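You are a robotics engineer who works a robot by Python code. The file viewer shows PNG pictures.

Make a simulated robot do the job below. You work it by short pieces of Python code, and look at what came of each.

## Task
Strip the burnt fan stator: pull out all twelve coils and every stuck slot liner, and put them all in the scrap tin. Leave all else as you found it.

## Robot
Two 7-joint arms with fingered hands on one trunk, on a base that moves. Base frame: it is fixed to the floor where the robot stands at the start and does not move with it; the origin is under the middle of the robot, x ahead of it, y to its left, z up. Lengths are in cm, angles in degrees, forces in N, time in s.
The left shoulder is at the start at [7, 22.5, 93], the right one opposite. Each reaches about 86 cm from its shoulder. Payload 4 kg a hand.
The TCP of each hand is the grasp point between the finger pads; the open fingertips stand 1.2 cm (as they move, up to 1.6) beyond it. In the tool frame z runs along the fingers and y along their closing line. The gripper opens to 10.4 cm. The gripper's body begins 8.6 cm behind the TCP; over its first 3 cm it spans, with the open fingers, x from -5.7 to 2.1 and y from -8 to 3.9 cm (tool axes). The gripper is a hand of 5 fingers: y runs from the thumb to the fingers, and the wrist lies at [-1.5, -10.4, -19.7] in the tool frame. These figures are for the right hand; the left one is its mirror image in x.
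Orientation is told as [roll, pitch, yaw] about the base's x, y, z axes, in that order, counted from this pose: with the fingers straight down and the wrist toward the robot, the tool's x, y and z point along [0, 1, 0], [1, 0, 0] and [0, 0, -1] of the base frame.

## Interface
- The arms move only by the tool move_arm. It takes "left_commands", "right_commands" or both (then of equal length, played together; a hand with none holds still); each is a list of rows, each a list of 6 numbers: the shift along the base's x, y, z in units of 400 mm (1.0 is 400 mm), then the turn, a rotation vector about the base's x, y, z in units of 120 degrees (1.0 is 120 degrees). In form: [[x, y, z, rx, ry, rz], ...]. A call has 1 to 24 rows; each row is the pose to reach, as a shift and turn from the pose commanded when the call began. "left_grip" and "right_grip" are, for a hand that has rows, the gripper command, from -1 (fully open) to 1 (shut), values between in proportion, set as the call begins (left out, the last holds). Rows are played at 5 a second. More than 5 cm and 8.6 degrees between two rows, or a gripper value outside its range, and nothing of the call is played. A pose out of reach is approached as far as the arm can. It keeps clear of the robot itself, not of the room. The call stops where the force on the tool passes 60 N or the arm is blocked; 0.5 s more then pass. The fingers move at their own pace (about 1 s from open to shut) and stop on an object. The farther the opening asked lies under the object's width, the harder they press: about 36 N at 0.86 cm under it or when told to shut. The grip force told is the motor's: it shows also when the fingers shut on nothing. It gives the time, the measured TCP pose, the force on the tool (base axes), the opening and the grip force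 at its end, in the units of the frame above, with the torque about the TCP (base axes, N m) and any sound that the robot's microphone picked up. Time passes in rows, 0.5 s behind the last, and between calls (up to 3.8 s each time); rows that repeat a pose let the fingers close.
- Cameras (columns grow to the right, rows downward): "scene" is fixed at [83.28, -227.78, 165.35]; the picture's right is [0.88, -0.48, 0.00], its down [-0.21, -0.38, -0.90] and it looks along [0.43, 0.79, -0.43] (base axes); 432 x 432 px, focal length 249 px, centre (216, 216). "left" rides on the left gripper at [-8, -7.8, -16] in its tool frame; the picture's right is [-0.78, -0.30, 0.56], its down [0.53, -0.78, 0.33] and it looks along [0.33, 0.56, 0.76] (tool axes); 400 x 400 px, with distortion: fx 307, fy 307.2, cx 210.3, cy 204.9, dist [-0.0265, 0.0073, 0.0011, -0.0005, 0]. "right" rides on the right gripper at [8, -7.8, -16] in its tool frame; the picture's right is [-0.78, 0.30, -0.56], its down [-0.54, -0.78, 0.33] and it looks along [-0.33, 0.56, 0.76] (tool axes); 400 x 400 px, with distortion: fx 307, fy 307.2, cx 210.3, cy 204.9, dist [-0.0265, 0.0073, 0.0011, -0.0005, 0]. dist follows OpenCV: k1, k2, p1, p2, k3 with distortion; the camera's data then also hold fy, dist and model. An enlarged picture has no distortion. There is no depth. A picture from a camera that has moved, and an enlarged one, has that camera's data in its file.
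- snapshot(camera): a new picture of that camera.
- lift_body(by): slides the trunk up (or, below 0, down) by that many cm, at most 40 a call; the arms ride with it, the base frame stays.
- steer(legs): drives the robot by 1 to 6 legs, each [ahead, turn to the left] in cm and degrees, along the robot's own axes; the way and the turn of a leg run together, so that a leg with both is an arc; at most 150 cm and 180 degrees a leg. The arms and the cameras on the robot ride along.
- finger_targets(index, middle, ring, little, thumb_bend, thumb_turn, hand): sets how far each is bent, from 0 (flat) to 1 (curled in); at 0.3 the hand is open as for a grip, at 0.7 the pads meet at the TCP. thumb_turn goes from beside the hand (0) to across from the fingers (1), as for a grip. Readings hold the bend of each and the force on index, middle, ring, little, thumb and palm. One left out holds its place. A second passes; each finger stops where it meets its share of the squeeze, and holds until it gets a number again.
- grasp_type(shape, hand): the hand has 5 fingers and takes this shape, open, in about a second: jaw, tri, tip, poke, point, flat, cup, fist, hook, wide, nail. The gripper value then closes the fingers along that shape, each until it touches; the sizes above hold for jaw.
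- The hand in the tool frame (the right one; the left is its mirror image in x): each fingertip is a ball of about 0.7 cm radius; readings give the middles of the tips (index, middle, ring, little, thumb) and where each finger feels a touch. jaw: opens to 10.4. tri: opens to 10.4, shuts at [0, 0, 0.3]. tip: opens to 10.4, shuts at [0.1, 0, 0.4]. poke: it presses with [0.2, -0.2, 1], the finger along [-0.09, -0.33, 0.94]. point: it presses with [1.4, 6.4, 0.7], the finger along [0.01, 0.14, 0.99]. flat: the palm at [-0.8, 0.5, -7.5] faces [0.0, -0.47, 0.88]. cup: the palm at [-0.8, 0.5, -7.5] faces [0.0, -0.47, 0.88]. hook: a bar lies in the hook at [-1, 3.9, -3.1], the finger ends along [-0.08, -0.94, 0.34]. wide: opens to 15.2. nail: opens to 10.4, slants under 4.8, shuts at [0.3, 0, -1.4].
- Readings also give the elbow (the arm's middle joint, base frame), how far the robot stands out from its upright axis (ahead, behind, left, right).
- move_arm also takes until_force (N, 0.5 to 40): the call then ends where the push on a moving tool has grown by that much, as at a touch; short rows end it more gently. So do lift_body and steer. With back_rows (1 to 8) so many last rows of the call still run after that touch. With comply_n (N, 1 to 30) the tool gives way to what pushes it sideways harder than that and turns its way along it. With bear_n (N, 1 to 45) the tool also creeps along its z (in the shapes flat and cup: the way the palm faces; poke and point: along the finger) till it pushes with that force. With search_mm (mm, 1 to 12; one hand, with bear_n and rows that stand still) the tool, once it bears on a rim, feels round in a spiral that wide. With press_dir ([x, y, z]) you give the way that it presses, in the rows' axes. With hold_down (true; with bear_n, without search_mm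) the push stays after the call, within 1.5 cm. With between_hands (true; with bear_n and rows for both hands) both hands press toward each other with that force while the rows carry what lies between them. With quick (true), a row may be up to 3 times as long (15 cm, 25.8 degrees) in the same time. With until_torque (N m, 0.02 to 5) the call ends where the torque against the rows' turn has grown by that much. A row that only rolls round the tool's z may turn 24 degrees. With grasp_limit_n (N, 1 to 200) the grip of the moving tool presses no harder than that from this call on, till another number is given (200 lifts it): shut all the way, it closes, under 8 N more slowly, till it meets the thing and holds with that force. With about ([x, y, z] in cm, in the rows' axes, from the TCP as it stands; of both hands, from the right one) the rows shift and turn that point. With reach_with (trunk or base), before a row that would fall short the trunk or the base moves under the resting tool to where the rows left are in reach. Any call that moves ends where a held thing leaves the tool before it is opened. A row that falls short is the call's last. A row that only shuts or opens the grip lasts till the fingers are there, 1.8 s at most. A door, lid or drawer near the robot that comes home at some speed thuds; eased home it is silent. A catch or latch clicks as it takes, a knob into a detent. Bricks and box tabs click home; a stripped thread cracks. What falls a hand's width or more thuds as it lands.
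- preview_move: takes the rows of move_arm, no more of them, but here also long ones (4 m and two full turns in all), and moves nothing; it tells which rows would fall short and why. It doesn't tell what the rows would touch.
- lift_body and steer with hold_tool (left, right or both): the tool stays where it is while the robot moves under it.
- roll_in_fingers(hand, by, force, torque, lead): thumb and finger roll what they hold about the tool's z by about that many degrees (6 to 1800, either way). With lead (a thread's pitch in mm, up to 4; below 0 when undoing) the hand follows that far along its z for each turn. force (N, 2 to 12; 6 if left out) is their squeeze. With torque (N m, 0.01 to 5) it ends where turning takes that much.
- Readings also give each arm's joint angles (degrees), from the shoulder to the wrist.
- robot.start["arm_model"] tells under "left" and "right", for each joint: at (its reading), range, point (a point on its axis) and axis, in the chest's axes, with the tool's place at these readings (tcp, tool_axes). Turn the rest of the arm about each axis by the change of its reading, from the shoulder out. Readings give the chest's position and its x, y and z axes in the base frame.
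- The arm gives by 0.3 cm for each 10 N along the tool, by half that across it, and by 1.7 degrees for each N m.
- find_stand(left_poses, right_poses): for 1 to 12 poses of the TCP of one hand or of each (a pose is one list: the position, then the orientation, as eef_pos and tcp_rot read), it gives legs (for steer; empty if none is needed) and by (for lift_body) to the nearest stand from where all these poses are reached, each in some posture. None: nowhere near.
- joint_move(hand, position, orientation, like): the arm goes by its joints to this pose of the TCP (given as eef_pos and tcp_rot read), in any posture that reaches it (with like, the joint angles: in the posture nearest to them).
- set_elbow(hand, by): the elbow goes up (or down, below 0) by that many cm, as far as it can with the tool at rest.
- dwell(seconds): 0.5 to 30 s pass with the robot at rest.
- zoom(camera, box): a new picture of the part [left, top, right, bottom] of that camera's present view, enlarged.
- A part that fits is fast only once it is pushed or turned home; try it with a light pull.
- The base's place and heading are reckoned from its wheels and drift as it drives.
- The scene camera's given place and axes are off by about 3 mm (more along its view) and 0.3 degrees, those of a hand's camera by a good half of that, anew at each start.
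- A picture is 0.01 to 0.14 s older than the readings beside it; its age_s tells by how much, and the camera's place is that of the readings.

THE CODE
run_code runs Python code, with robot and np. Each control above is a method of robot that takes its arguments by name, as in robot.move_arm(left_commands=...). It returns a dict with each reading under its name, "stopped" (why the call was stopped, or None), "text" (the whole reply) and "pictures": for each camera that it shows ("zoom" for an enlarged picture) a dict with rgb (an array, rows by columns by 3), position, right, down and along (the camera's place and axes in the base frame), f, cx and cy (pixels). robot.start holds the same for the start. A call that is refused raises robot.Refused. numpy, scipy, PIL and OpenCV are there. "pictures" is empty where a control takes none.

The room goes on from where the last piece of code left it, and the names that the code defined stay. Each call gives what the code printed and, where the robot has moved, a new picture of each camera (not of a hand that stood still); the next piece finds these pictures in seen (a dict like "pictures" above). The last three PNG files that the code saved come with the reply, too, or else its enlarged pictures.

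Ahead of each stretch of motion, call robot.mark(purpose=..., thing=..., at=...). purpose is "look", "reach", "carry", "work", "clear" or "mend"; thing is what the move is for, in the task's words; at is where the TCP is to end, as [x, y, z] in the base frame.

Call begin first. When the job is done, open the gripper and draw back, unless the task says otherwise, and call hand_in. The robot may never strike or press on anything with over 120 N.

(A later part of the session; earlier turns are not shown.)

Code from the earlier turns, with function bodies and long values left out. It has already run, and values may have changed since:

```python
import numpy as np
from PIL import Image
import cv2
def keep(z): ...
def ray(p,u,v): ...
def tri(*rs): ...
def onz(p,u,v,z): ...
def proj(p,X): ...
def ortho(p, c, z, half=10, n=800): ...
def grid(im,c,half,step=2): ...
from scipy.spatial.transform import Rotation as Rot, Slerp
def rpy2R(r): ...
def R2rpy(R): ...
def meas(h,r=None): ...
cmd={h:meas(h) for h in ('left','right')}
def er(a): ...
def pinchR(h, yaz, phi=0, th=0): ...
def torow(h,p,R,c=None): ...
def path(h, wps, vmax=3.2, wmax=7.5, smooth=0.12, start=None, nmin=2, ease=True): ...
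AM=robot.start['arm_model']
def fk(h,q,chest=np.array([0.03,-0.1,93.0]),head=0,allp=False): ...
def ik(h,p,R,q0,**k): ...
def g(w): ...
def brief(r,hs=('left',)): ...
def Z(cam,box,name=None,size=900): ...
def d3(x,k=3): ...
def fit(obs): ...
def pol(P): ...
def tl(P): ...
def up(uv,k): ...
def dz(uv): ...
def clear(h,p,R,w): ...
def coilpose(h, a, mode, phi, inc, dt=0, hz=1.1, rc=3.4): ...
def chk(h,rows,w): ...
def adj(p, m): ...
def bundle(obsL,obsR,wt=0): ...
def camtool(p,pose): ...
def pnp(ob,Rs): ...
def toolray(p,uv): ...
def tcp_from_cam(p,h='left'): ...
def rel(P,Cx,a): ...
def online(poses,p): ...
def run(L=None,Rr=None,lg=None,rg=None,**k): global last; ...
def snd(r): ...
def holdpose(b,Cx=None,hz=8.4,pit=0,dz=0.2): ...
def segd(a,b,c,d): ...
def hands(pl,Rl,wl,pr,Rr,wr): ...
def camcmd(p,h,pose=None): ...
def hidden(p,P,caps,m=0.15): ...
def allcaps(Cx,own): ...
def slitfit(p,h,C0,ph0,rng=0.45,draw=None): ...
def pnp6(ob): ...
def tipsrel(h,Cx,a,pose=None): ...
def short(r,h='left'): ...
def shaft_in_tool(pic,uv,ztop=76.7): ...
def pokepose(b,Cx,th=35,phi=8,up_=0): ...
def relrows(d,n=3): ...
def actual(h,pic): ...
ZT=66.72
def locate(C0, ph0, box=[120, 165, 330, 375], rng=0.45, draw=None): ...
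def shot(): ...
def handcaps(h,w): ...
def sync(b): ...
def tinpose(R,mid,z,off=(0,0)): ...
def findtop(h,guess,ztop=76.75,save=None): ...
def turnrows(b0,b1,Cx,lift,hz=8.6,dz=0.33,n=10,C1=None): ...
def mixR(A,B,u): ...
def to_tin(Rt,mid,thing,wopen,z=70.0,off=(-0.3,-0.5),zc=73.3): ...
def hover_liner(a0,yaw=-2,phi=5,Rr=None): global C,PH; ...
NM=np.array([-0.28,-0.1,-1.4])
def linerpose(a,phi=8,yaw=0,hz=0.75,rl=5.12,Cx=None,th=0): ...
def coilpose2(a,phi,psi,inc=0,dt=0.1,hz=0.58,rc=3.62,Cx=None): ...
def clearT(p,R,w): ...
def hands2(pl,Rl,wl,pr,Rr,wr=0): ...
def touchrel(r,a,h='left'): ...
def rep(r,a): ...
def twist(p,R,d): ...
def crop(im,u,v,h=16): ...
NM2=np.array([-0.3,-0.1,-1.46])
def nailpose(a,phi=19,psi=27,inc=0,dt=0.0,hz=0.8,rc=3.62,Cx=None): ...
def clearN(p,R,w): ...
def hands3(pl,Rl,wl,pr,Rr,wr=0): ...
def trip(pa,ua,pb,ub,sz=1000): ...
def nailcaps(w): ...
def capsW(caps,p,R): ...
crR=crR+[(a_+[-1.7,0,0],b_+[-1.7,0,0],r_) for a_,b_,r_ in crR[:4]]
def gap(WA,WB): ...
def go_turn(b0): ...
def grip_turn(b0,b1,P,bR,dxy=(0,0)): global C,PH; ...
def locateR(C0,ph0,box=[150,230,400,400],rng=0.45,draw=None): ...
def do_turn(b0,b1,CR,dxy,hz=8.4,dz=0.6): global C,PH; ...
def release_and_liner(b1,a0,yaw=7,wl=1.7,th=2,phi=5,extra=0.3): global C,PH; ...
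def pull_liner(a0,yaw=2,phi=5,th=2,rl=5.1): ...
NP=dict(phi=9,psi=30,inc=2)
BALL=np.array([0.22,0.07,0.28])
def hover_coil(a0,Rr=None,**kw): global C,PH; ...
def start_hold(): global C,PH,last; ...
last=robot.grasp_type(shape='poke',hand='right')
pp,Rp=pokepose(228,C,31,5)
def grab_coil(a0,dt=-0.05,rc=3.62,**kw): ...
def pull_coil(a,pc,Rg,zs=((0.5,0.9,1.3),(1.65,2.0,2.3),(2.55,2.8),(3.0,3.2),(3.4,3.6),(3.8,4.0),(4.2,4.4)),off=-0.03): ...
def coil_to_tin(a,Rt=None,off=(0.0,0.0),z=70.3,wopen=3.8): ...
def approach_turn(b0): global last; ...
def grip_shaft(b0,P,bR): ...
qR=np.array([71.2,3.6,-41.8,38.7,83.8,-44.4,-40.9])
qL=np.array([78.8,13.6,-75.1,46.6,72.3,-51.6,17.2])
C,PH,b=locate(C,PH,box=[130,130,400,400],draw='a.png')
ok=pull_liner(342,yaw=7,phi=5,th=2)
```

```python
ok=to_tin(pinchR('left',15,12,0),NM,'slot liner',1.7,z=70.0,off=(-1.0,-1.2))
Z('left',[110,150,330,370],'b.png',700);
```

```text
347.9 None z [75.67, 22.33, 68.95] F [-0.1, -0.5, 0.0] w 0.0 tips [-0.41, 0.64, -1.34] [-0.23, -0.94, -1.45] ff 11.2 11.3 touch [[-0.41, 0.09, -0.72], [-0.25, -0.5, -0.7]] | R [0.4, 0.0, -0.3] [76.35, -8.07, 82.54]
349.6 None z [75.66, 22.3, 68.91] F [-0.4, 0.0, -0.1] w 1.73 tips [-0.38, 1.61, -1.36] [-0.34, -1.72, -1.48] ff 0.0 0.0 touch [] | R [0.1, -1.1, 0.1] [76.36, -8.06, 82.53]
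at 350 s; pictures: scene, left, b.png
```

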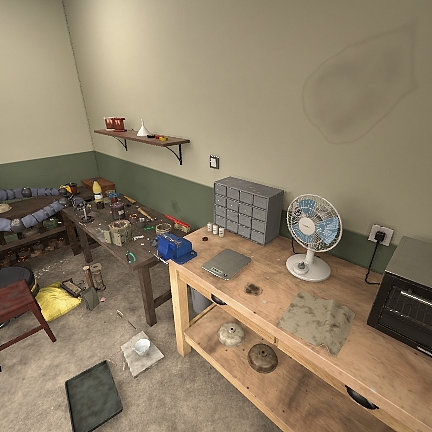

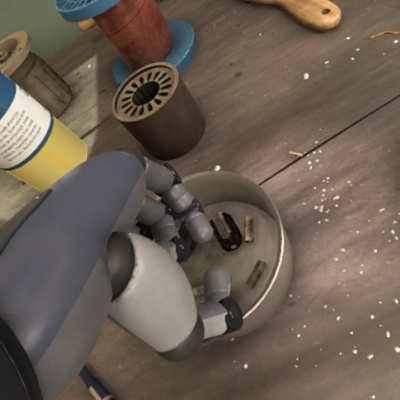

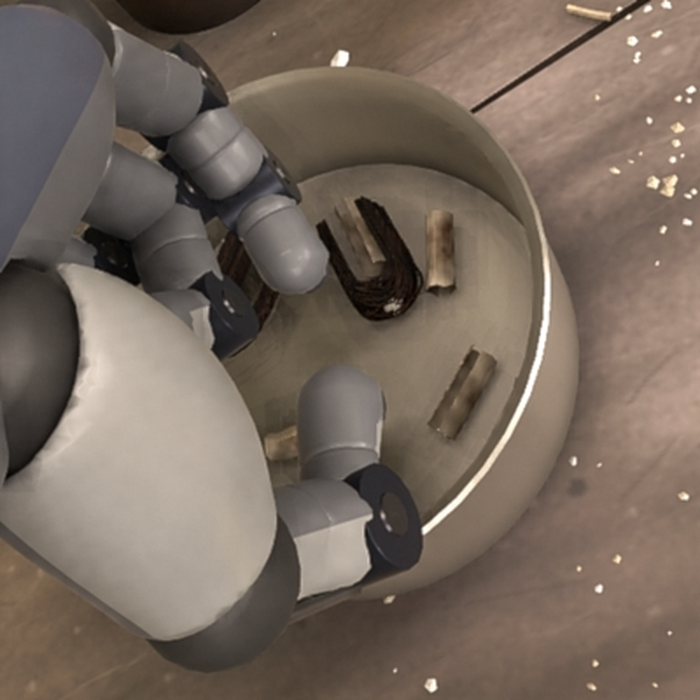

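```python
def hover_liner(a0,yaw=7,phi=5,th=2,Rr=None):
    global C,PH
    a=a0+PH;pg,R=linerpose(a,phi,yaw,hz=0.75,rl=5.1,th=th);hov=pg+[0,0,2.1];p0,Ra=cmd['left']
    robot.mark(purpose='reach',thing='stuck slot liner',at=list(pg))
    rows=path('left',[(p0+[0,-1.5,2.6],mixR(Ra,R,0.1)),(np.array([hov[0]-0.3,13.0,70.8]),mixR(Ra,R,0.7)),(hov,R)],vmax=2.8)
    print(min(clearN(p,R_,1.7)[0].min() for p,R_ in rows))
    r=run(L=rows,Rr=Rr);short(r)
    C,PH,b=locate(C,PH,box=[130,130,400,400],draw='a.png');sync(b)
hover_liner(312)
ok=pull_liner(312,yaw=7,phi=5,th=2);print(ok)
```

```text
2.9913735551173173
351.6 None z [75.74, 8.55, 68.69] F [-0.3, 0.2, -0.6] w 1.73 tips [-0.38, 1.61, -1.36] [-0.34, -1.72, -1.48] ff 0.0 0.0 touch [] | R [0.0, -0.1, -0.2] [76.36, -8.08, 82.52]
fit [ 77.76   3.58 155.97] n 21 inl 21 sd [0.01 0.01 0.07]
bias [-0.51 -0.04  0.53]
352.9 None z [76.21, 8.44, 66.02] F [-2.3, -0.3, 5.4] w 1.74 tips [-0.38, 1.61, -1.36] [-0.23, -1.67, -1.62] ff 0.0 5.5 touch [[0.23, -1.81, -0.82]] | R [-0.7, -0.1, 0.3] [76.3, -8.02, 82.64]
354.1 None z [76.43, 8.54, 65.96] F [-0.7, -1.3, 6.3] w 0.49 tips [-0.43, 0.58, -1.5] [-0.24, -1.11, -1.68] ff 5.9 6.4 touch [[-0.45, 0.39, -1.1], [-0.09, -0.85, -1.13]] | R [-0.4, -0.3, -0.4] [76.32, -8.02, 82.61]
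5.1
358.3 None z [76.37, 8.65, 69.54] F [0.1, 0.5, -0.3] w 0.02 tips [-0.45, 0.48, -1.23] [-0.15, -1.11, -1.42] ff 12.1 12.4 touch [[-0.25, 0.07, -0.68], [0.04, -0.65, -0.78]] | R [-0.6, 1.2, 0.0] [76.38, -8.01, 82.61]
heard pop
12.2
True
at 358 s; pictures: scene, left, a.png, b.png, c.png
```

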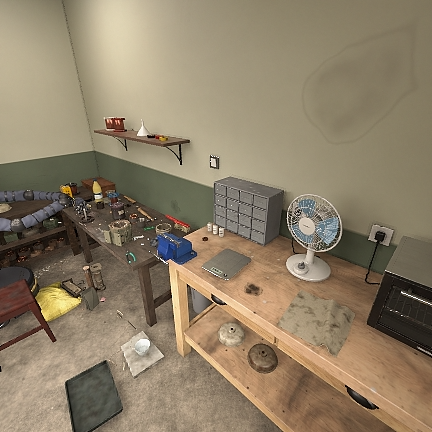

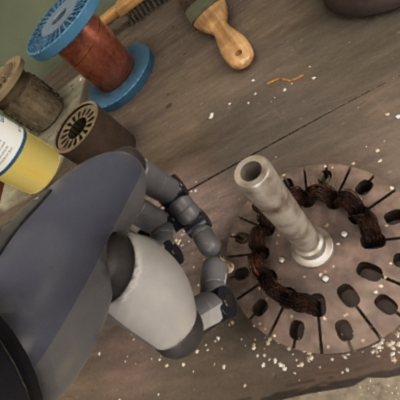

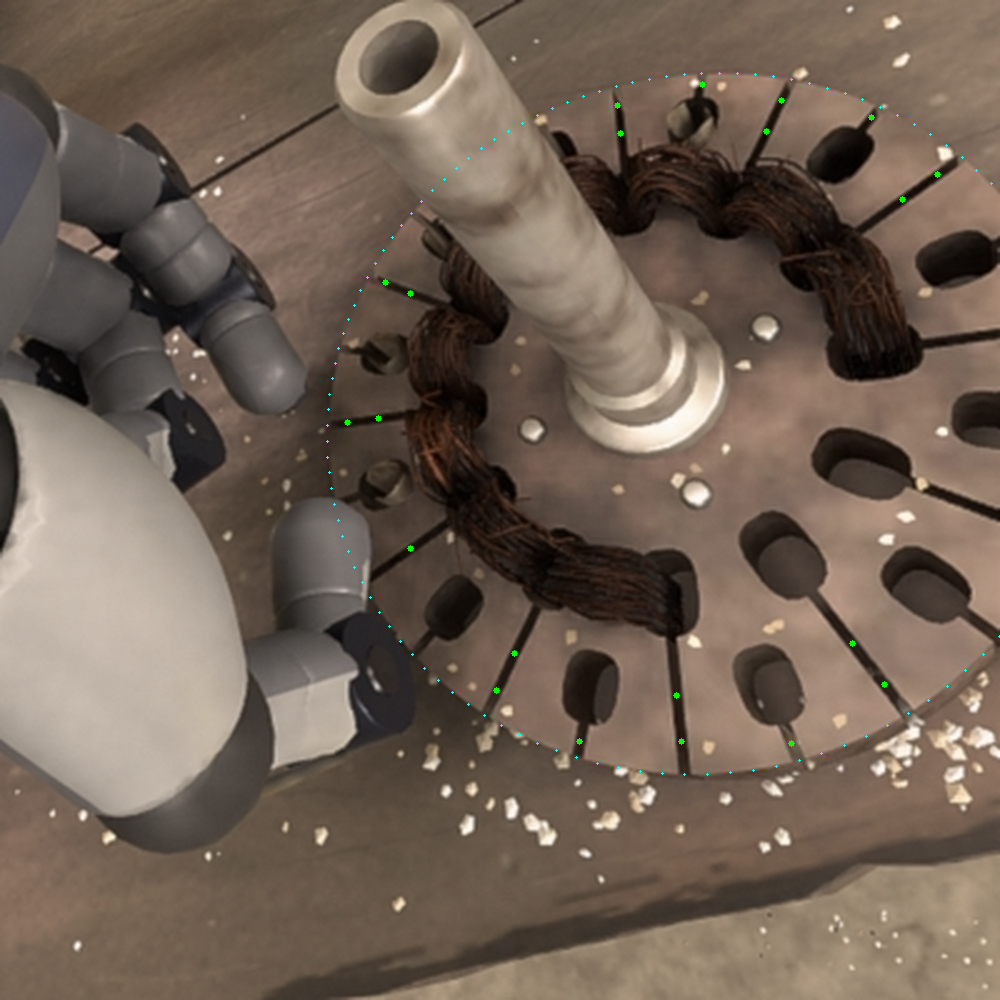

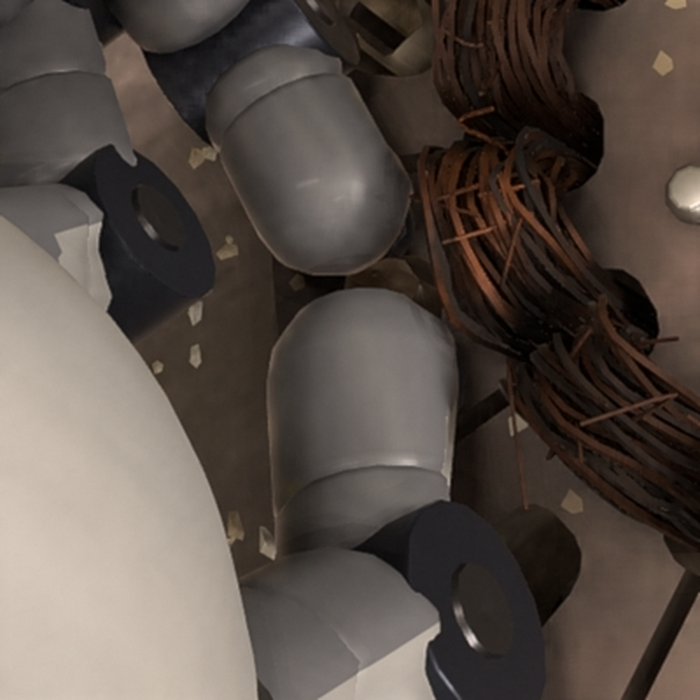

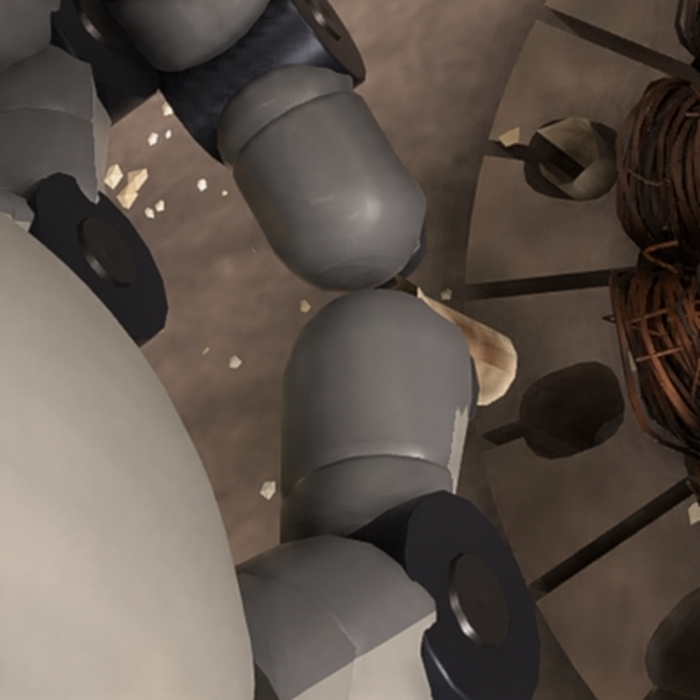

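```python
ok=to_tin(pinchR('left',15,12,0),NM,'slot liner',1.6,z=70.0,off=(-1.0,-1.2))
Z('left',[110,150,330,370],'b.png',700)
assert ok
def to_hold_and_coil(a0,bb):
    global Rp,last,C,PH
    last=robot.grasp_type(shape='poke',hand='right')
    pp,Rp=pokepose(bb,C,31,5)
    rowsR=path('right',[(pp+[0,-1.5,3.2],Rp),(pp+[0,0,1.5],Rp)],vmax=2.4)
    hover_coil(a0,Rr=rowsR)
    C,PH,b=locate(C,PH,box=[130,150,380,400],draw='a.png');sync(b)
    P,bR=findtop('right',C,save='c.png');print(P[:2]-C[:2])
    return P,bR
P,bR=to_hold_and_coil(12,234)
```

```text
360.2 None z [76.14, 22.25, 68.5] F [0.1, 0.2, 0.0] w 0.02 tips [-0.45, 0.48, -1.23] [-0.15, -1.11, -1.42] ff 11.7 11.4 touch [[-0.16, 0.11, -0.71], [0.03, -0.59, -0.71]] | R [0.4, 0.0, -0.2] [76.37, -8.01, 82.61]
361.7 None z [76.15, 22.22, 68.49] F [0.5, -0.4, 0.6] w 1.71 tips [-0.34, 1.68, -1.42] [-0.22, -1.52, -1.6] ff 0.1 0.1 touch [] | R [0.4, 0.0, 1.8] [76.38, -8.01, 82.61]
9 1.4 [8.07, 5.61, 3.14, 1.31, 0.44]
365.5 None z [74.1, 4.38, 68.01] F [0.4, -0.1, -0.3] w 1.68 tips [-0.34, 1.68, -1.42] [-0.22, -1.52, -1.6] ff 0.0 0.0 touch [] | R [-0.2, -0.1, 0.1] [77.71, 3.32, 79.17]
fit [ 77.8    3.47 155.92] n 16 inl 16 sd [0.02 0.01 0.18]
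bias [ 0.14 -0.13  0.01]
top [77.48  3.21 76.75] score 18 bias [-0.17  0.12  0.06]
[-0.31764706 -0.25714286]
at 366 s; pictures: scene, right, left, b.png, a.png, c.png
```

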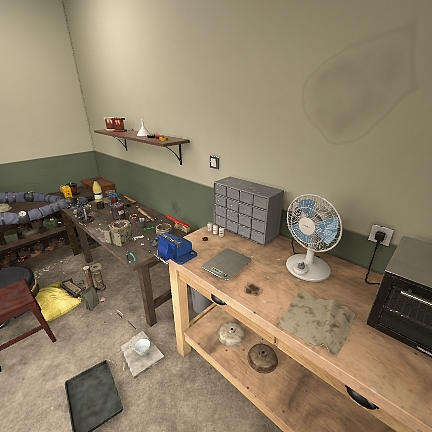

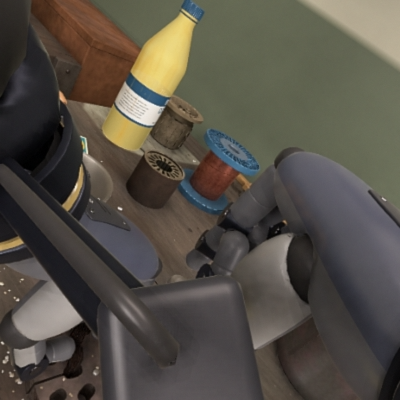

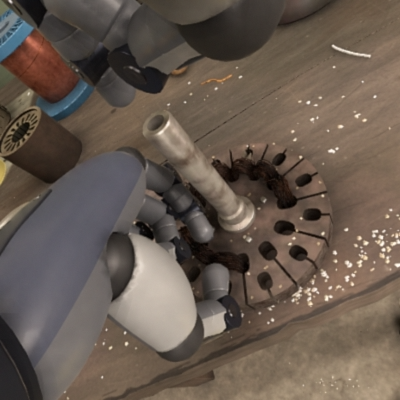

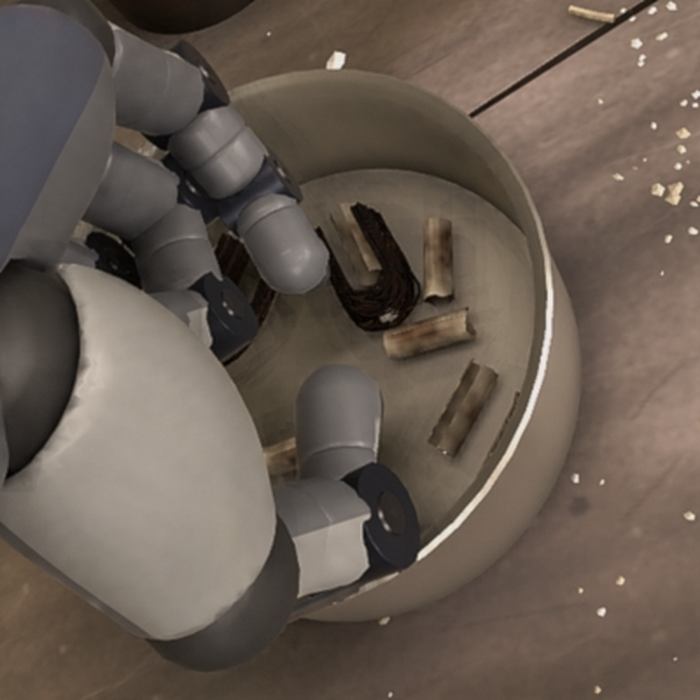

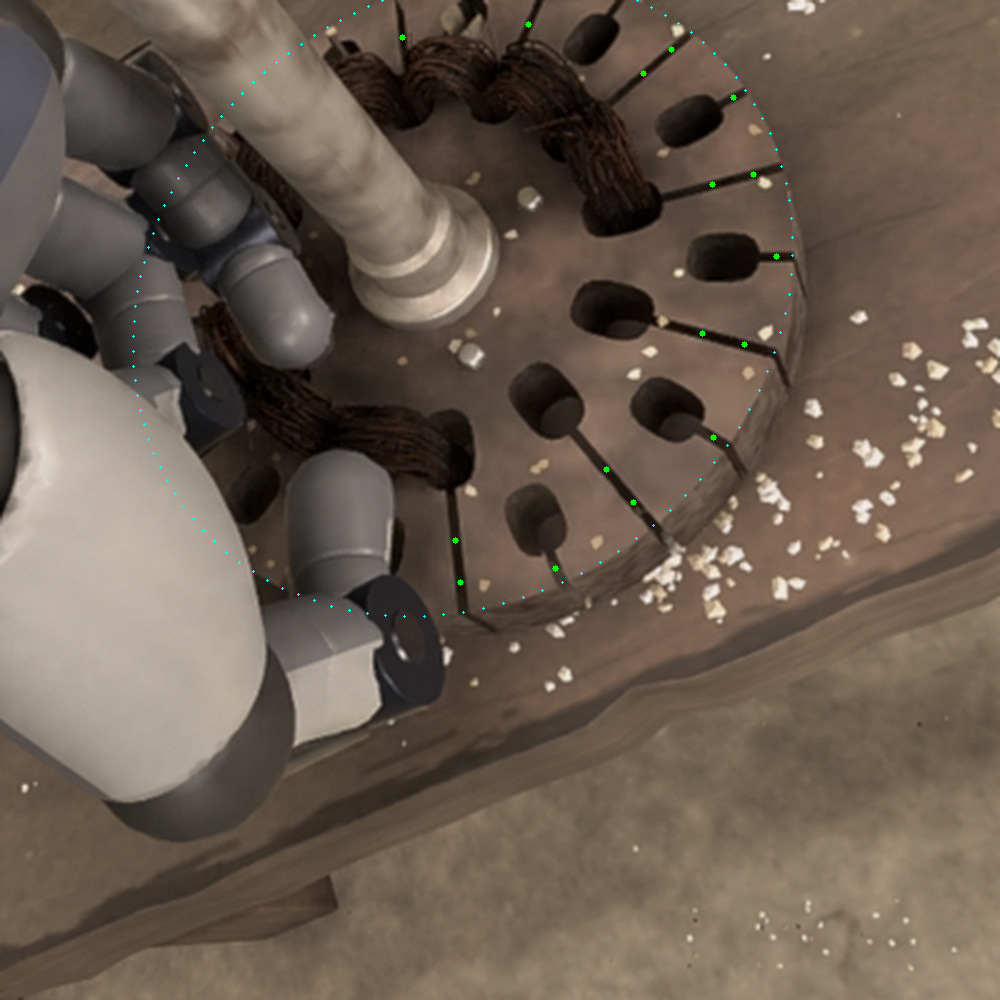

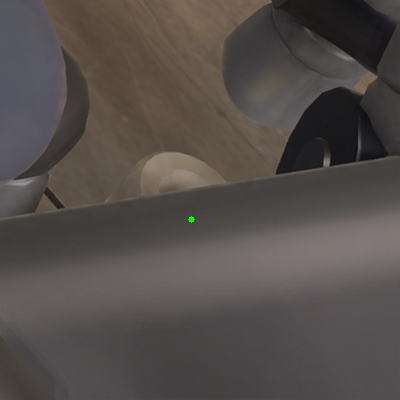

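```python
pic0=robot.snapshot(camera='right')['pictures']['right'];pa=actual('right',pic0)
u,v=proj(camcmd(pic0,'right',pa),np.r_[C[:2],76.75])[0]
pic=camcmd(Z('right',[u-35,v-35,u+35,v+35]),'right',pa)
o=ortho(pic,C,76.75,1.8,720).copy()
for k in range(0,720,100): cv2.line(o,(k+60,0),(k+60,719),(0,255,0),1);cv2.line(o,(0,k+60),(719,k+60),(0,255,0),1)
Image.fromarray(o).save('a.png')
pic=Z('left',[120,70,200,150]);pa=actual('left',pic)
o=ortho(camcmd(pic,'left',pa),C,76.75,1.8,720).copy()
for k in range(0,720,100): cv2.line(o,(k+60,0),(k+60,719),(0,255,0),1);cv2.line(o,(0,k+60),(719,k+60),(0,255,0),1)
Image.fromarray(o).save('b.png')
```

```text
at 366 s; pictures: a.png, b.png
```

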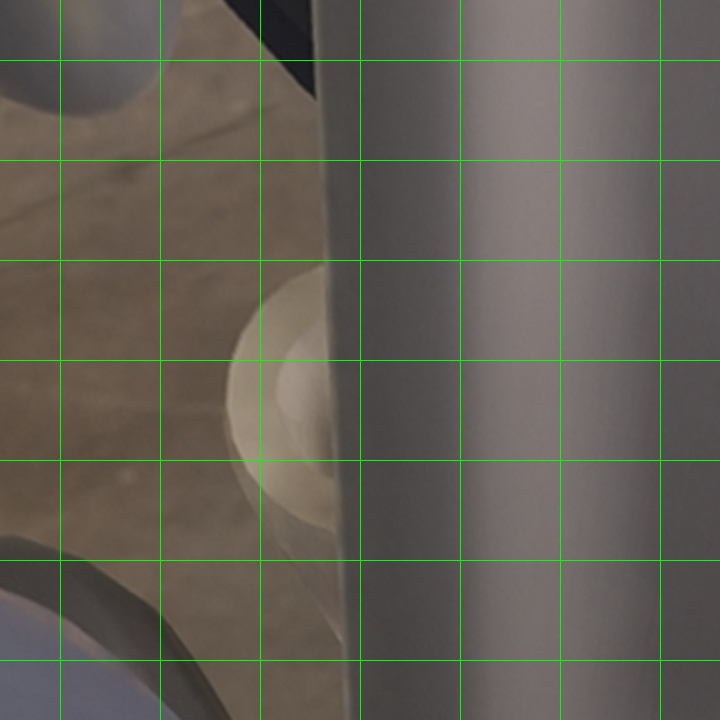

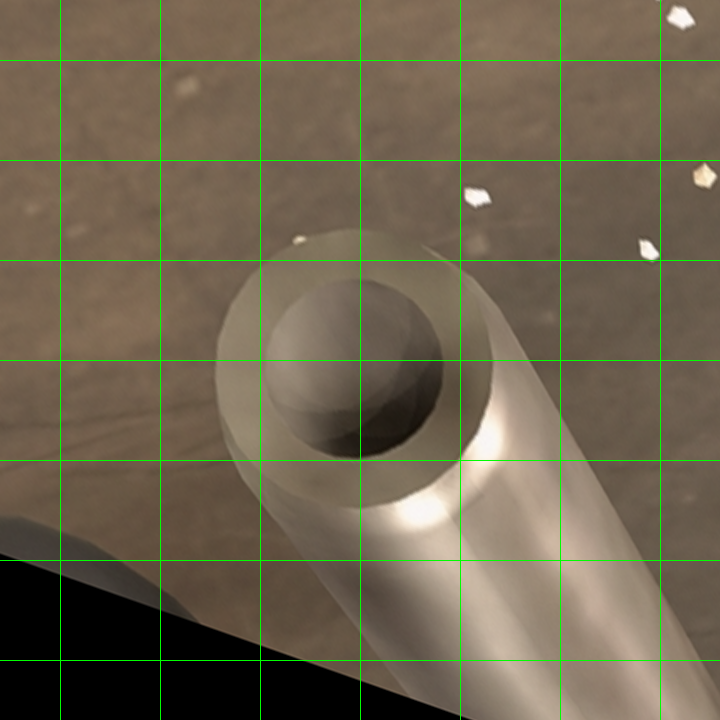

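```python
def hold_at(P,bR):
    global C,PH,last
    cmd['right']=(cmd['right'][0]+bR,cmd['right'][1])
    CR=np.array([0.6*P[0]+0.4*C[0],0.6*P[1]+0.4*C[1],ZT])
    assert np.linalg.norm(P[:2]-C[:2])<0.7
    pp=CR+[0,0,10.7]-Rp@BALL
    robot.mark(purpose='work',thing='hold the stator down by its shaft',at=list(pp))
    r=run(Rr=[(pp+[0,0,z],Rp) for z in (0.7,0.1,-0.5)]);short(r,'right')
    r=last=robot.move_arm(right_commands=[list(np.array([-0.25,-0.27,0])*min(1,(i+1)/4)/40)+[0,0,0] for i in range(7)],bear_n=40,press_dir=[0,0,-1],hold_down=True);cmd['right']=meas('right');short(r,'right')
    C,PH,b=locate(C,PH,box=[130,150,380,400]);sync(b)
hold_at(C+[-0.18,-0.03,10],bR)
print(last['right_joint angles'])
```

```text
366.4 None z [77.88, 2.95, 77.59] F [-0.1, -1.0, 4.1] w 0.01 tips [0.18, 0.04, 0.32] [0.67, -0.29, -4.07] ff 5.1 0.0 touch [[0.11, -0.01, 0.78]] | R [-0.1, -1.0, 4.1] [77.88, 2.95, 77.59]
368.3 None z [77.64, 2.91, 77.33] F [-1.1, -3.1, 38.2] w 0.01 tips [0.17, 0.42, 0.38] [0.67, -0.29, -4.07] ff 38.1 0.1 touch [[-0.06, 0.5, 0.92]] | R [-1.1, -3.1, 38.2] [77.64, 2.91, 77.33]
fit [ 77.77   3.47 155.9 ] n 16 inl 16 sd [0.02 0.01 0.18]
bias [-0.3   0.07  0.31]
[76.1, 2.5, -47.9, 28.3, 99.9, -47.5, -54.6]
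at 368 s; pictures: scene, right, left, 640_zoom.png
```

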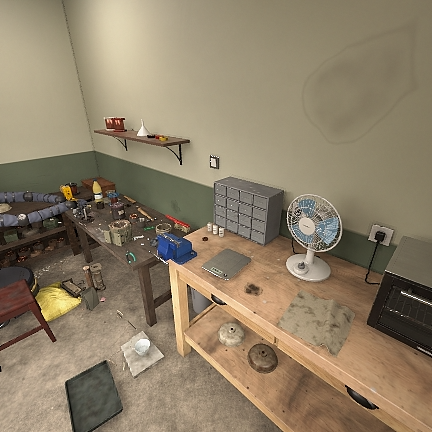

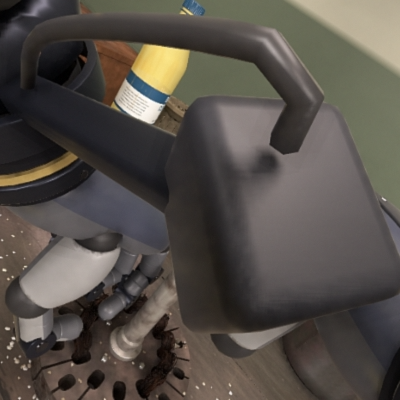

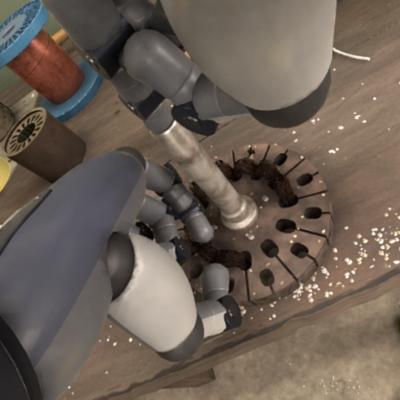

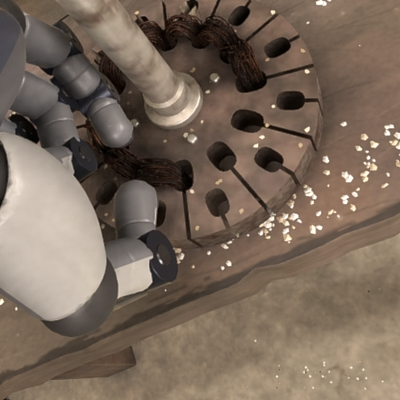

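```python
print(last['right_tcp_rot'],np.degrees(Rot.from_matrix(meas('right')[1]@Rp.T).as_rotvec()).round(1))
WB=capsW(crR,*meas('right'))
a=12+PH;pg,Rg=nailpose(a,dt=-0.05,hz=0.68,rc=3.62,**NP)
print([gap(capsW(nailcaps(0.3),pg+[0,0,z],Rg),WB) for z in (0,1,2,2.5,3.2,4)])
print(gap(capsW(nailcaps(0.3),*meas('left')),WB))
print([(np.round(c[0],1),np.round(c[1],1),c[2]) for c in nailcaps(0.3)[20:]])
print([(np.round(c[0],1),np.round(c[1],1),c[2]) for c in crR[20:]])
```

```text
[4.8, -30.8, 53.7] [-0.3 -0.  -0.4]
[(1.2, 22, 20), (1.0, 22, 20), (0.7, 20, 1), (0.6, 20, 1), (0.5, 20, 1), (0.6, 20, 1)]
(0.6, 22, 22)
[(array([-0.9,  2.2, -8.3]), array([ -0.5,  -6. , -12.3]), 1.4), (array([  1.5,  -6.5, -14.5]), array([  1.5, -10.4, -19.7]), 4.0), (array([ -8. ,  -7.8, -16. ]), array([ -8. ,  -7.8, -17. ]), 2.2)]
[(array([ 0.9,  2.2, -8.3]), array([  0.5,  -6. , -12.3]), 1.4), (array([ -1.5,  -6.5, -14.5]), array([ -1.5, -10.4, -19.7]), 4.0), (array([  8. ,  -7.8, -16. ]), array([  8. ,  -7.8, -17. ]), 2.2), (array([-1.7,  0.7,  0.4]), array([-1.7,  0.7,  0.4]), 0.7), (array([-1.7,  0.7,  0.4]), array([-1.6,  1.7, -1. ]), 0.72), (array([-1.6,  1.7, -1. ]), array([-1.4,  2.8, -3.4]), 0.8), (array([-1.4,  2.8, -3.4]), array([-0.8,  2.4, -8. ]), 0.9)]
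at 368 s; pictures: none, as the robot has not moved
```

```python
res=grab_coil(12)
```

```text
369.9 None None p [ 3.51 -0.15 -0.56] F [0.9 0.2 4.2] gf 0.1 ff 0.0 3.7 tips [[2.06, -0.88, 0.96], [4.86, 0.64, 1.04]] touch [[5.25, 0.52, -0.0]] tool [-0.34, 1.68, -1.42] [-0.28, -1.5, -1.63] R [4.5, 0.3, 38.5]
371.1 None None p [ 3.58 -0.16 -0.65] F [-1.  -0.5  7.4] gf 10.6 ff 9.7 9.9 tips [[2.53, -0.65, 0.83], [4.88, 0.44, 0.92]] touch [[2.94, -0.74, 0.24], [4.34, 0.65, 0.36]] tool [-0.34, 1.22, -1.39] [-0.14, -1.36, -1.63] R [3.9, 1.0, 37.6]
372.4 None None p [ 3.62 -0.04 -0.57] F [ 1.4 -0.2  7.8] gf 35.6 ff 27.7 27.5 tips [[2.53, -0.59, 0.8], [4.82, 0.49, 0.98]] touch [[3.2, -0.56, 0.25], [3.99, 0.81, 0.45]] tool [-0.28, 1.28, -1.29] [-0.13, -1.24, -1.6] R [6.4, 1.9, 37.7]
at 372 s; pictures: scene, left, a.png, b.png
```

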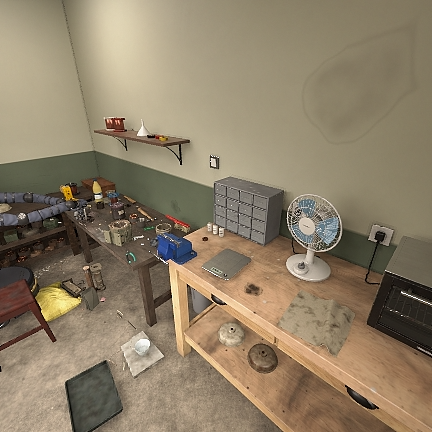

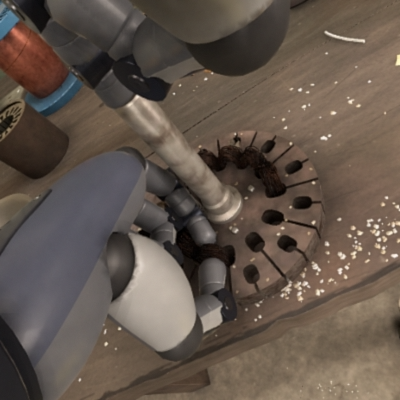

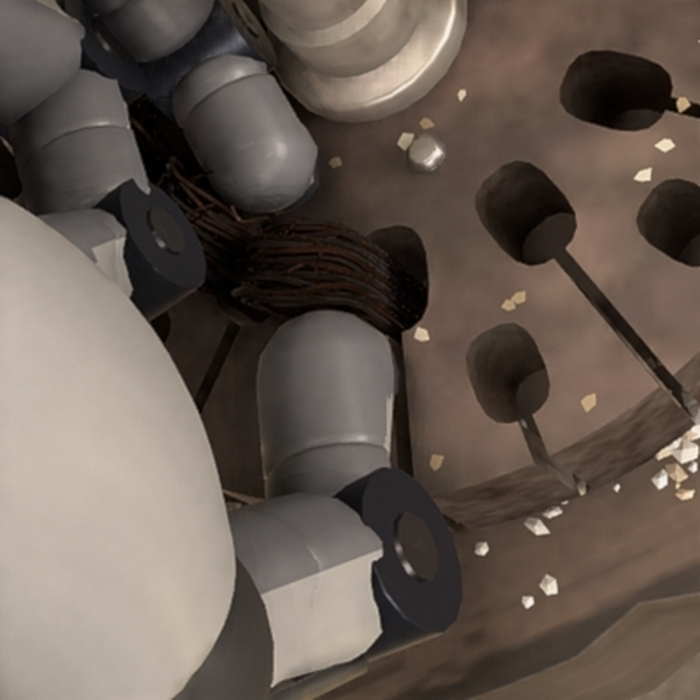

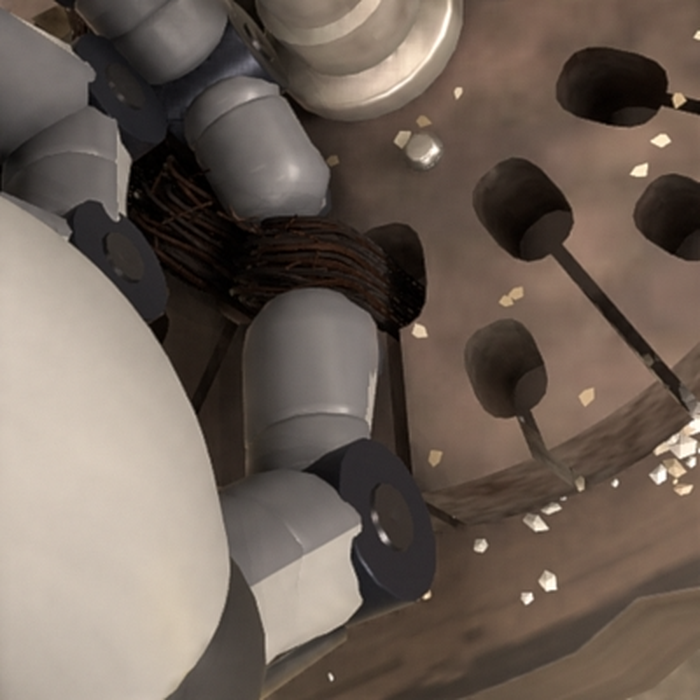

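```python
a,pc,Rg=res
r=pull_coil(a,pc,Rg)
Z('left',[150,200,290,340],'a.png',700);
```

```text
373.4 None None p [ 3.61 -0.04 -0.45] F [-3.   1.8 -8.1] gf 36.2 ff 26.8 23.5 tips [[2.53, -0.48, 0.87], [4.67, 0.52, 1.07]] touch [[3.1, -0.57, 0.17], [3.97, 0.78, 0.44]] tool [-0.36, 1.2, -1.24] [-0.21, -1.15, -1.55] R [7.0, 3.8, 40.7]
374.6 None None p [ 3.53 -0.03 -0.15] F [ -0.9   2.7 -20.4] gf 35.5 ff 25.3 24.2 tips [[2.45, -0.5, 0.92], [4.45, 0.38, 1.11]] touch [[2.97, -0.49, 0.25], [3.95, 0.65, 0.57]] tool [-0.3, 1.2, -1.0] [-0.11, -0.96, -1.29] R [7.2, 4.7, 42.0]
375.4 None None p [ 3.44 -0.07  0.02] F [ -4.3   1.5 -27.9] gf 36.2 ff 27.1 37.4 tips [[2.45, -0.51, 1.14], [4.49, 0.11, 1.33]] touch [[3.0, -0.51, 0.44], [3.97, 0.28, 1.14]] tool [-0.29, 1.11, -1.05] [0.15, -0.96, -1.38] R [5.6, 4.4, 42.6]
377.1 None pop p [3.43 0.02 1.59] F [0.1 0.  0.3] gf 35.8 ff 36.8 36.6 tips [[2.72, -0.18, 2.9], [4.22, 0.2, 3.36]] touch [[3.01, -0.17, 3.02], [3.81, 0.09, 3.21]] tool [-0.4, 0.76, -1.23] [-0.07, -0.71, -1.81] R [6.9, 3.2, 38.3]
at 377 s; pictures: scene, left, a.png
```

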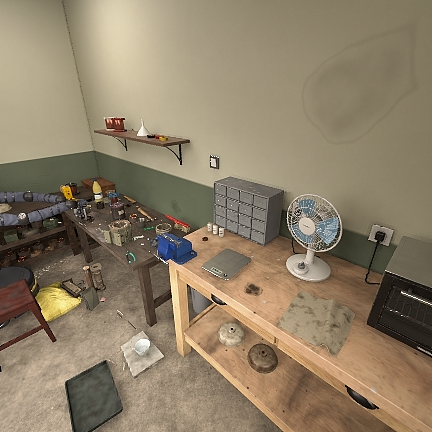

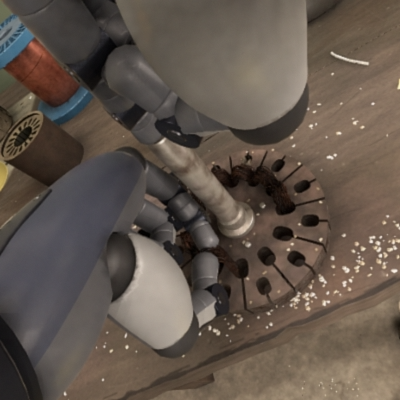

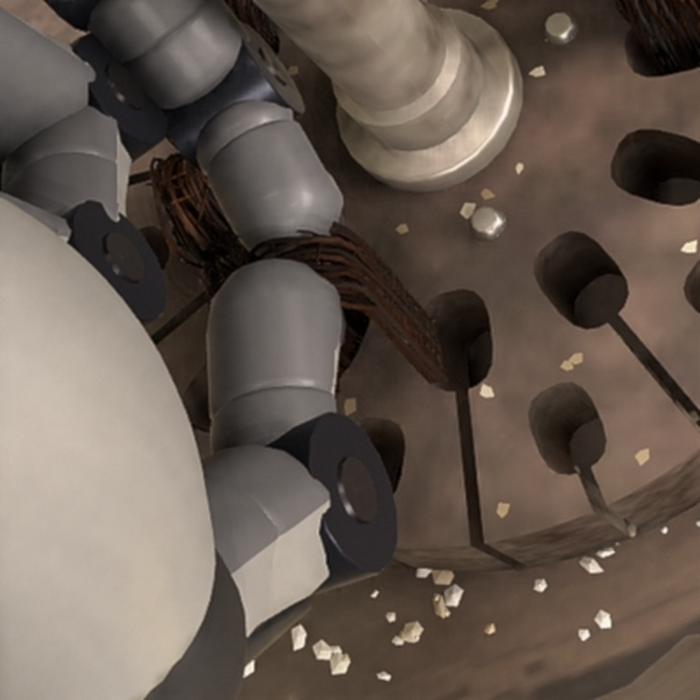

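```python
def coil_to_tin(a,Rt=None,off=(0.0,0.0),z=70.1,wopen=3.8):
    p0,Ra=cmd['left'];Rt=pinchR('left',8,10,0) if Rt is None else Rt
    pt=tinpose(Rt,NM2,z,off)
    robot.mark(purpose='carry',thing='coil to the scrap tin',at=list(pt))
    zt=max(p0[2]+0.4,69.9)
    pre_=[(np.r_[p0[:2]+0.08*er(a)[:2],zz],Ra) for zz in np.arange(p0[2]+0.9,zt-0.3,0.9)]
    s0=p0+0.35*er(a-10);s0[2]=zt
    p1=p0+1.3*er(a-25);p1[2]=zt+0.4;p2=p0+3.6*er(a-40);p2[2]=max(zt+1.0,70.9)
    rows=pre_+[(s0,Ra)]+path('left',[(p1,Ra),(p2,Ra),(np.array([(p2[0]+pt[0])/2-0.3,15.0,72.0]),mixR(Ra,Rt,0.6)),(pt+[0,-1.8,3.2],Rt),(pt,Rt)],vmax=2.6,smooth=0.08,start=(s0,Ra))
    WB=capsW(crR,*meas('right'));cl=[gap(capsW(nailcaps(0.3),p,R),WB)[0] for p,R in rows]
    print(len(rows),cl[:5],[round(float(clearN(p,R,0.3)[0].min()),2) for p,R in rows[:4]],[(round(float(p[1]),1),round(float(p[2]+1.46-3.3),1)) for p,R in rows])
    r=run(L=rows);short(r)
    if r['stopped'] or r['left_finger forces'][0]<2: print('LOST?');return False
    Z('left',[110,150,330,370],'b.png',700)
    robot.mark(purpose='clear',thing='let the coil go',at=list(pt+[-0.6,0,1.9]))
    r=run(L=[(pt,Rt),(pt+[-0.1,0,0.2],Rt),(pt+[-0.3,0,0.7],Rt),(pt+[-0.5,0,1.4],Rt),(pt+[-0.6,0,1.9],Rt)],lg=g(wopen));short(r)
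    Z('left',[110,150,330,370],'a.png',700)
    return True
coil_to_tin(a,off=(0.0,0.3),wopen=5.4)
```

```text
12 [0.3, 0.1, 1.0, 3.3, 5.9] [0.47, 1.44, 3.59, 5.58] [(4.4, 68.1), (5.3, 68.5), (7.3, 69.0), (9.5, 69.4), (11.8, 69.7), (14.1, 70.0), (16.3, 70.1), (18.6, 70.1), (20.8, 70.0), (22.5, 69.0), (23.4, 67.5), (23.8, 66.8)]
380.3 None z [77.33, 23.91, 68.03] F [-0.3, 0.0, 0.2] w 0.31 tips [-0.4, 0.76, -1.23] [-0.08, -0.84, -1.76] ff 35.1 35.0 touch [[-0.3, 0.55, -1.45], [-0.06, -0.31, -1.62]] | R [8.2, 3.4, 38.9] [77.61, 3.33, 77.33]
382.8 None z [76.75, 24.0, 70.05] F [-0.4, -0.3, 0.4] w 5.48 tips [0.02, 3.44, -0.89] [0.02, -3.51, -1.04] ff 0.0 0.0 touch [] | R [8.9, 4.2, 38.3] [77.69, 3.39, 77.32]
at 383 s; pictures: scene, left, b.png, a.png
```

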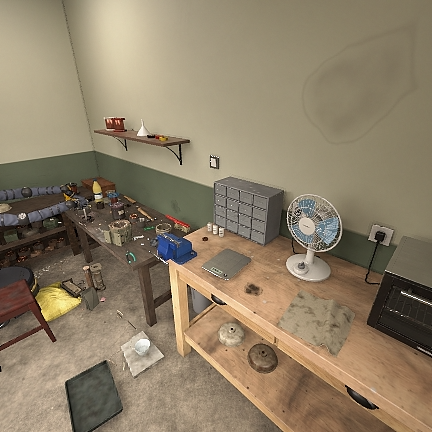

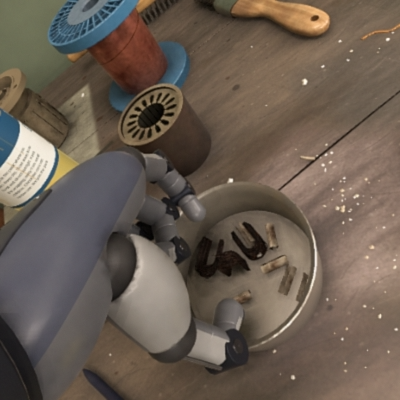

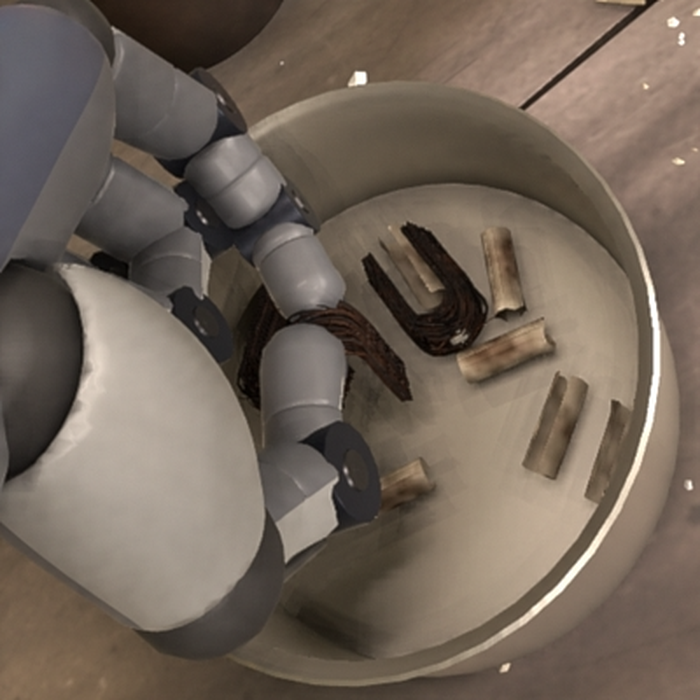

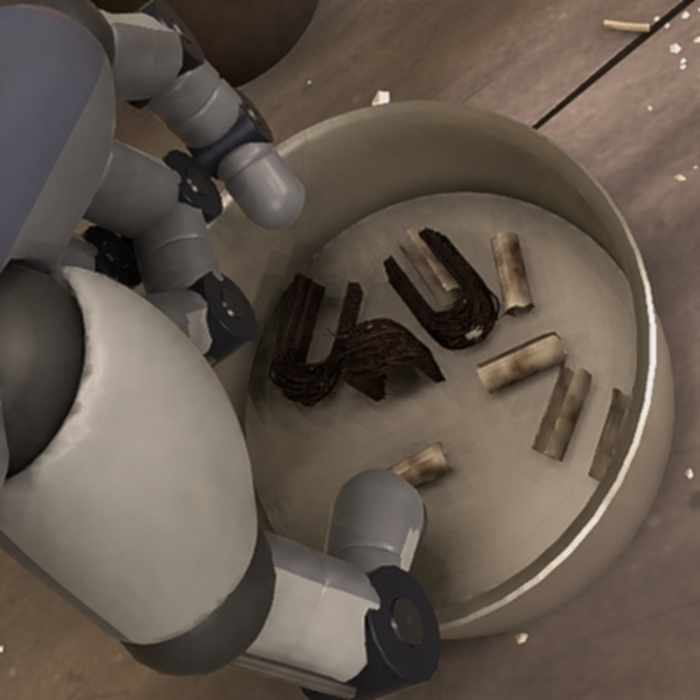

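```python
hover_coil(342)
C,PH,b=locate(C,PH,box=[130,150,380,400]);sync(b)
res=grab_coil(342)
```

```text
9 0.5 [8.26, 5.61, 3.06, 1.27, 0.44]
385.2 None z [75.26, 6.31, 67.51] F [-0.4, -0.2, 0.1] w 1.59 tips [-0.41, 1.54, -1.37] [-0.3, -1.66, -1.55] ff 0.0 0.0 touch [] | R [10.1, 6.3, 38.7] [77.7, 3.4, 77.32]
fit [ 77.74   3.43 155.86] n 15 inl 15 sd [0.02 0.02 0.19]
bias [ 0.17  0.04 -0.56]
386.6 None None p [ 3.35 -0.27 -0.62] F [0.4 0.3 2.6] gf 0.0 ff 0.0 1.7 tips [[1.97, -0.86, 0.85], [4.82, 0.62, 0.9]] touch [[5.07, 0.4, 0.04]] tool [-0.41, 1.54, -1.37] [-0.3, -1.66, -1.55] R [9.3, 4.3, 37.8]
387.7 None None p [ 3.39 -0.05 -0.63] F [-0.7  1.1  5.9] gf 9.8 ff 8.7 9.6 tips [[2.38, -0.58, 0.69], [4.62, 0.6, 0.95]] touch [[2.88, -0.62, 0.14], [3.92, 0.88, 0.35]] tool [-0.25, 1.19, -1.25] [-0.22, -1.33, -1.62] R [10.5, 5.1, 39.7]
388.8 None None p [ 3.42 -0.03 -0.58] F [1.  0.5 6.2] gf 35.8 ff 27.0 28.1 tips [[2.41, -0.56, 0.74], [4.49, 0.56, 0.83]] touch [[2.99, -0.55, 0.25], [3.91, 0.87, 0.31]] tool [-0.25, 1.19, -1.25] [-0.23, -1.17, -1.44] R [10.7, 3.5, 39.5]
at 389 s; pictures: scene, left, a.png, b.png
```

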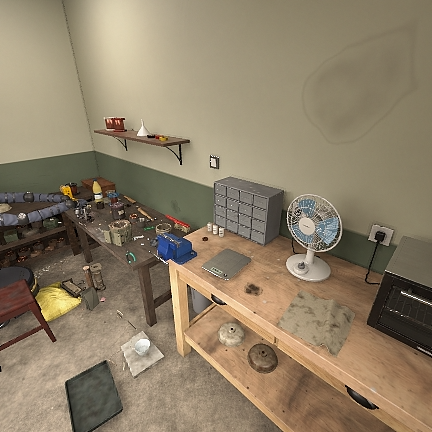

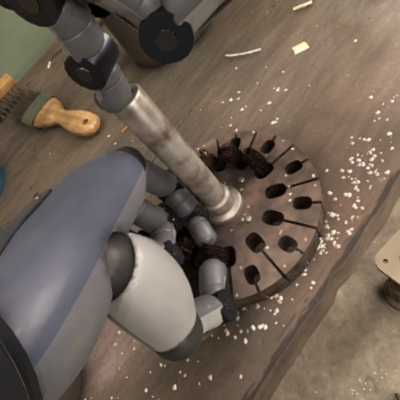

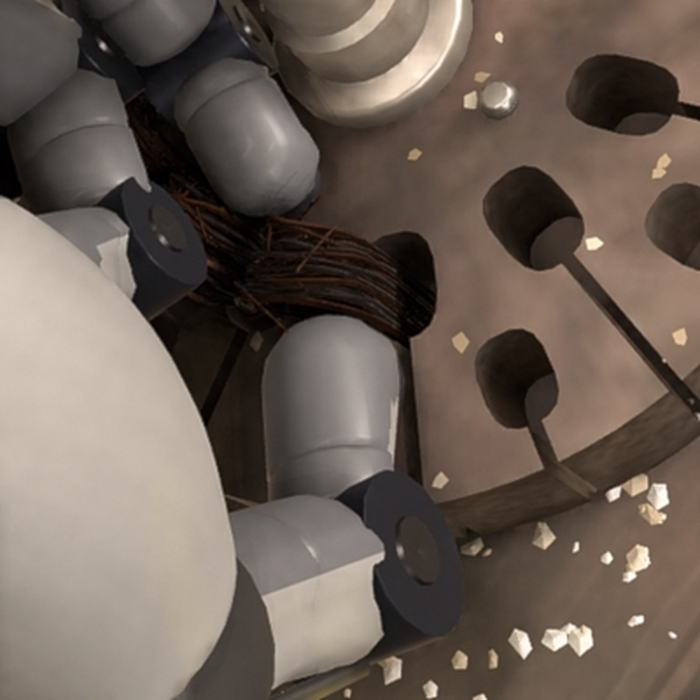

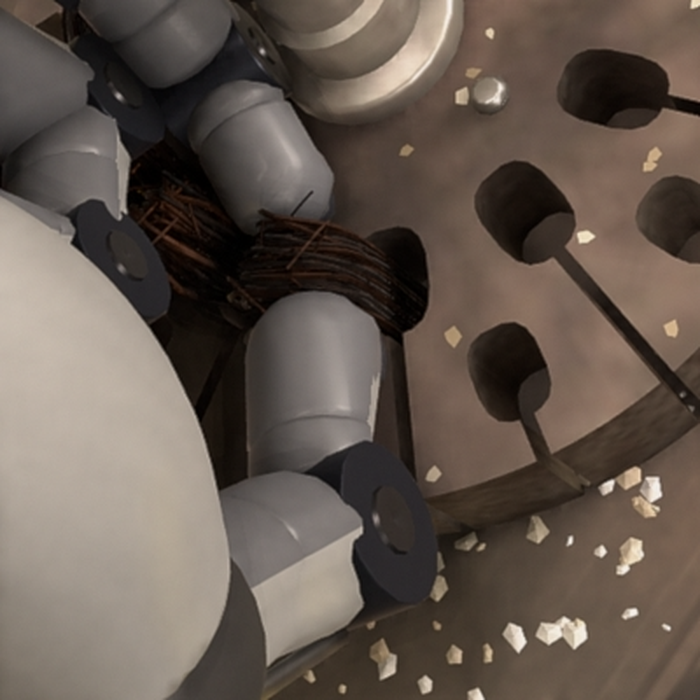

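```python
a,pc,Rg=res
r=pull_coil(a,pc,Rg,zs=((0.5,0.9,1.3,1.65,2.0,2.3),(2.55,2.8),(3.0,3.2),(3.4,3.6),(3.8,4.0),(4.2,4.4)),off=0.0)
Z('left',[150,200,290,340],'a.png',700);
```

```text
390.4 None None p [ 3.64  0.01 -0.19] F [ -3.4   1.9 -21.3] gf 35.9 ff 26.9 22.7 tips [[2.55, -0.37, 0.88], [4.61, 0.39, 1.2]] touch [[3.02, -0.53, 0.14], [4.03, 0.63, 0.68]] tool [-0.37, 1.16, -1.0] [-0.08, -1.0, -1.42] R [5.5, 5.1, 40.1]
391.3 None pop p [ 3.44 -0.08  1.84] F [-0.  -0.3 -0.1] gf 19.7 ff 31.7 25.3 tips [[2.76, -0.25, 3.29], [4.21, 0.02, 3.44]] touch [[3.0, -0.19, 3.11], [3.78, 0.0, 3.38]] tool [-0.42, 0.72, -1.37] [0.03, -0.66, -1.65] R [9.6, 5.0, 38.8]
at 391 s; pictures: scene, left, a.png
```

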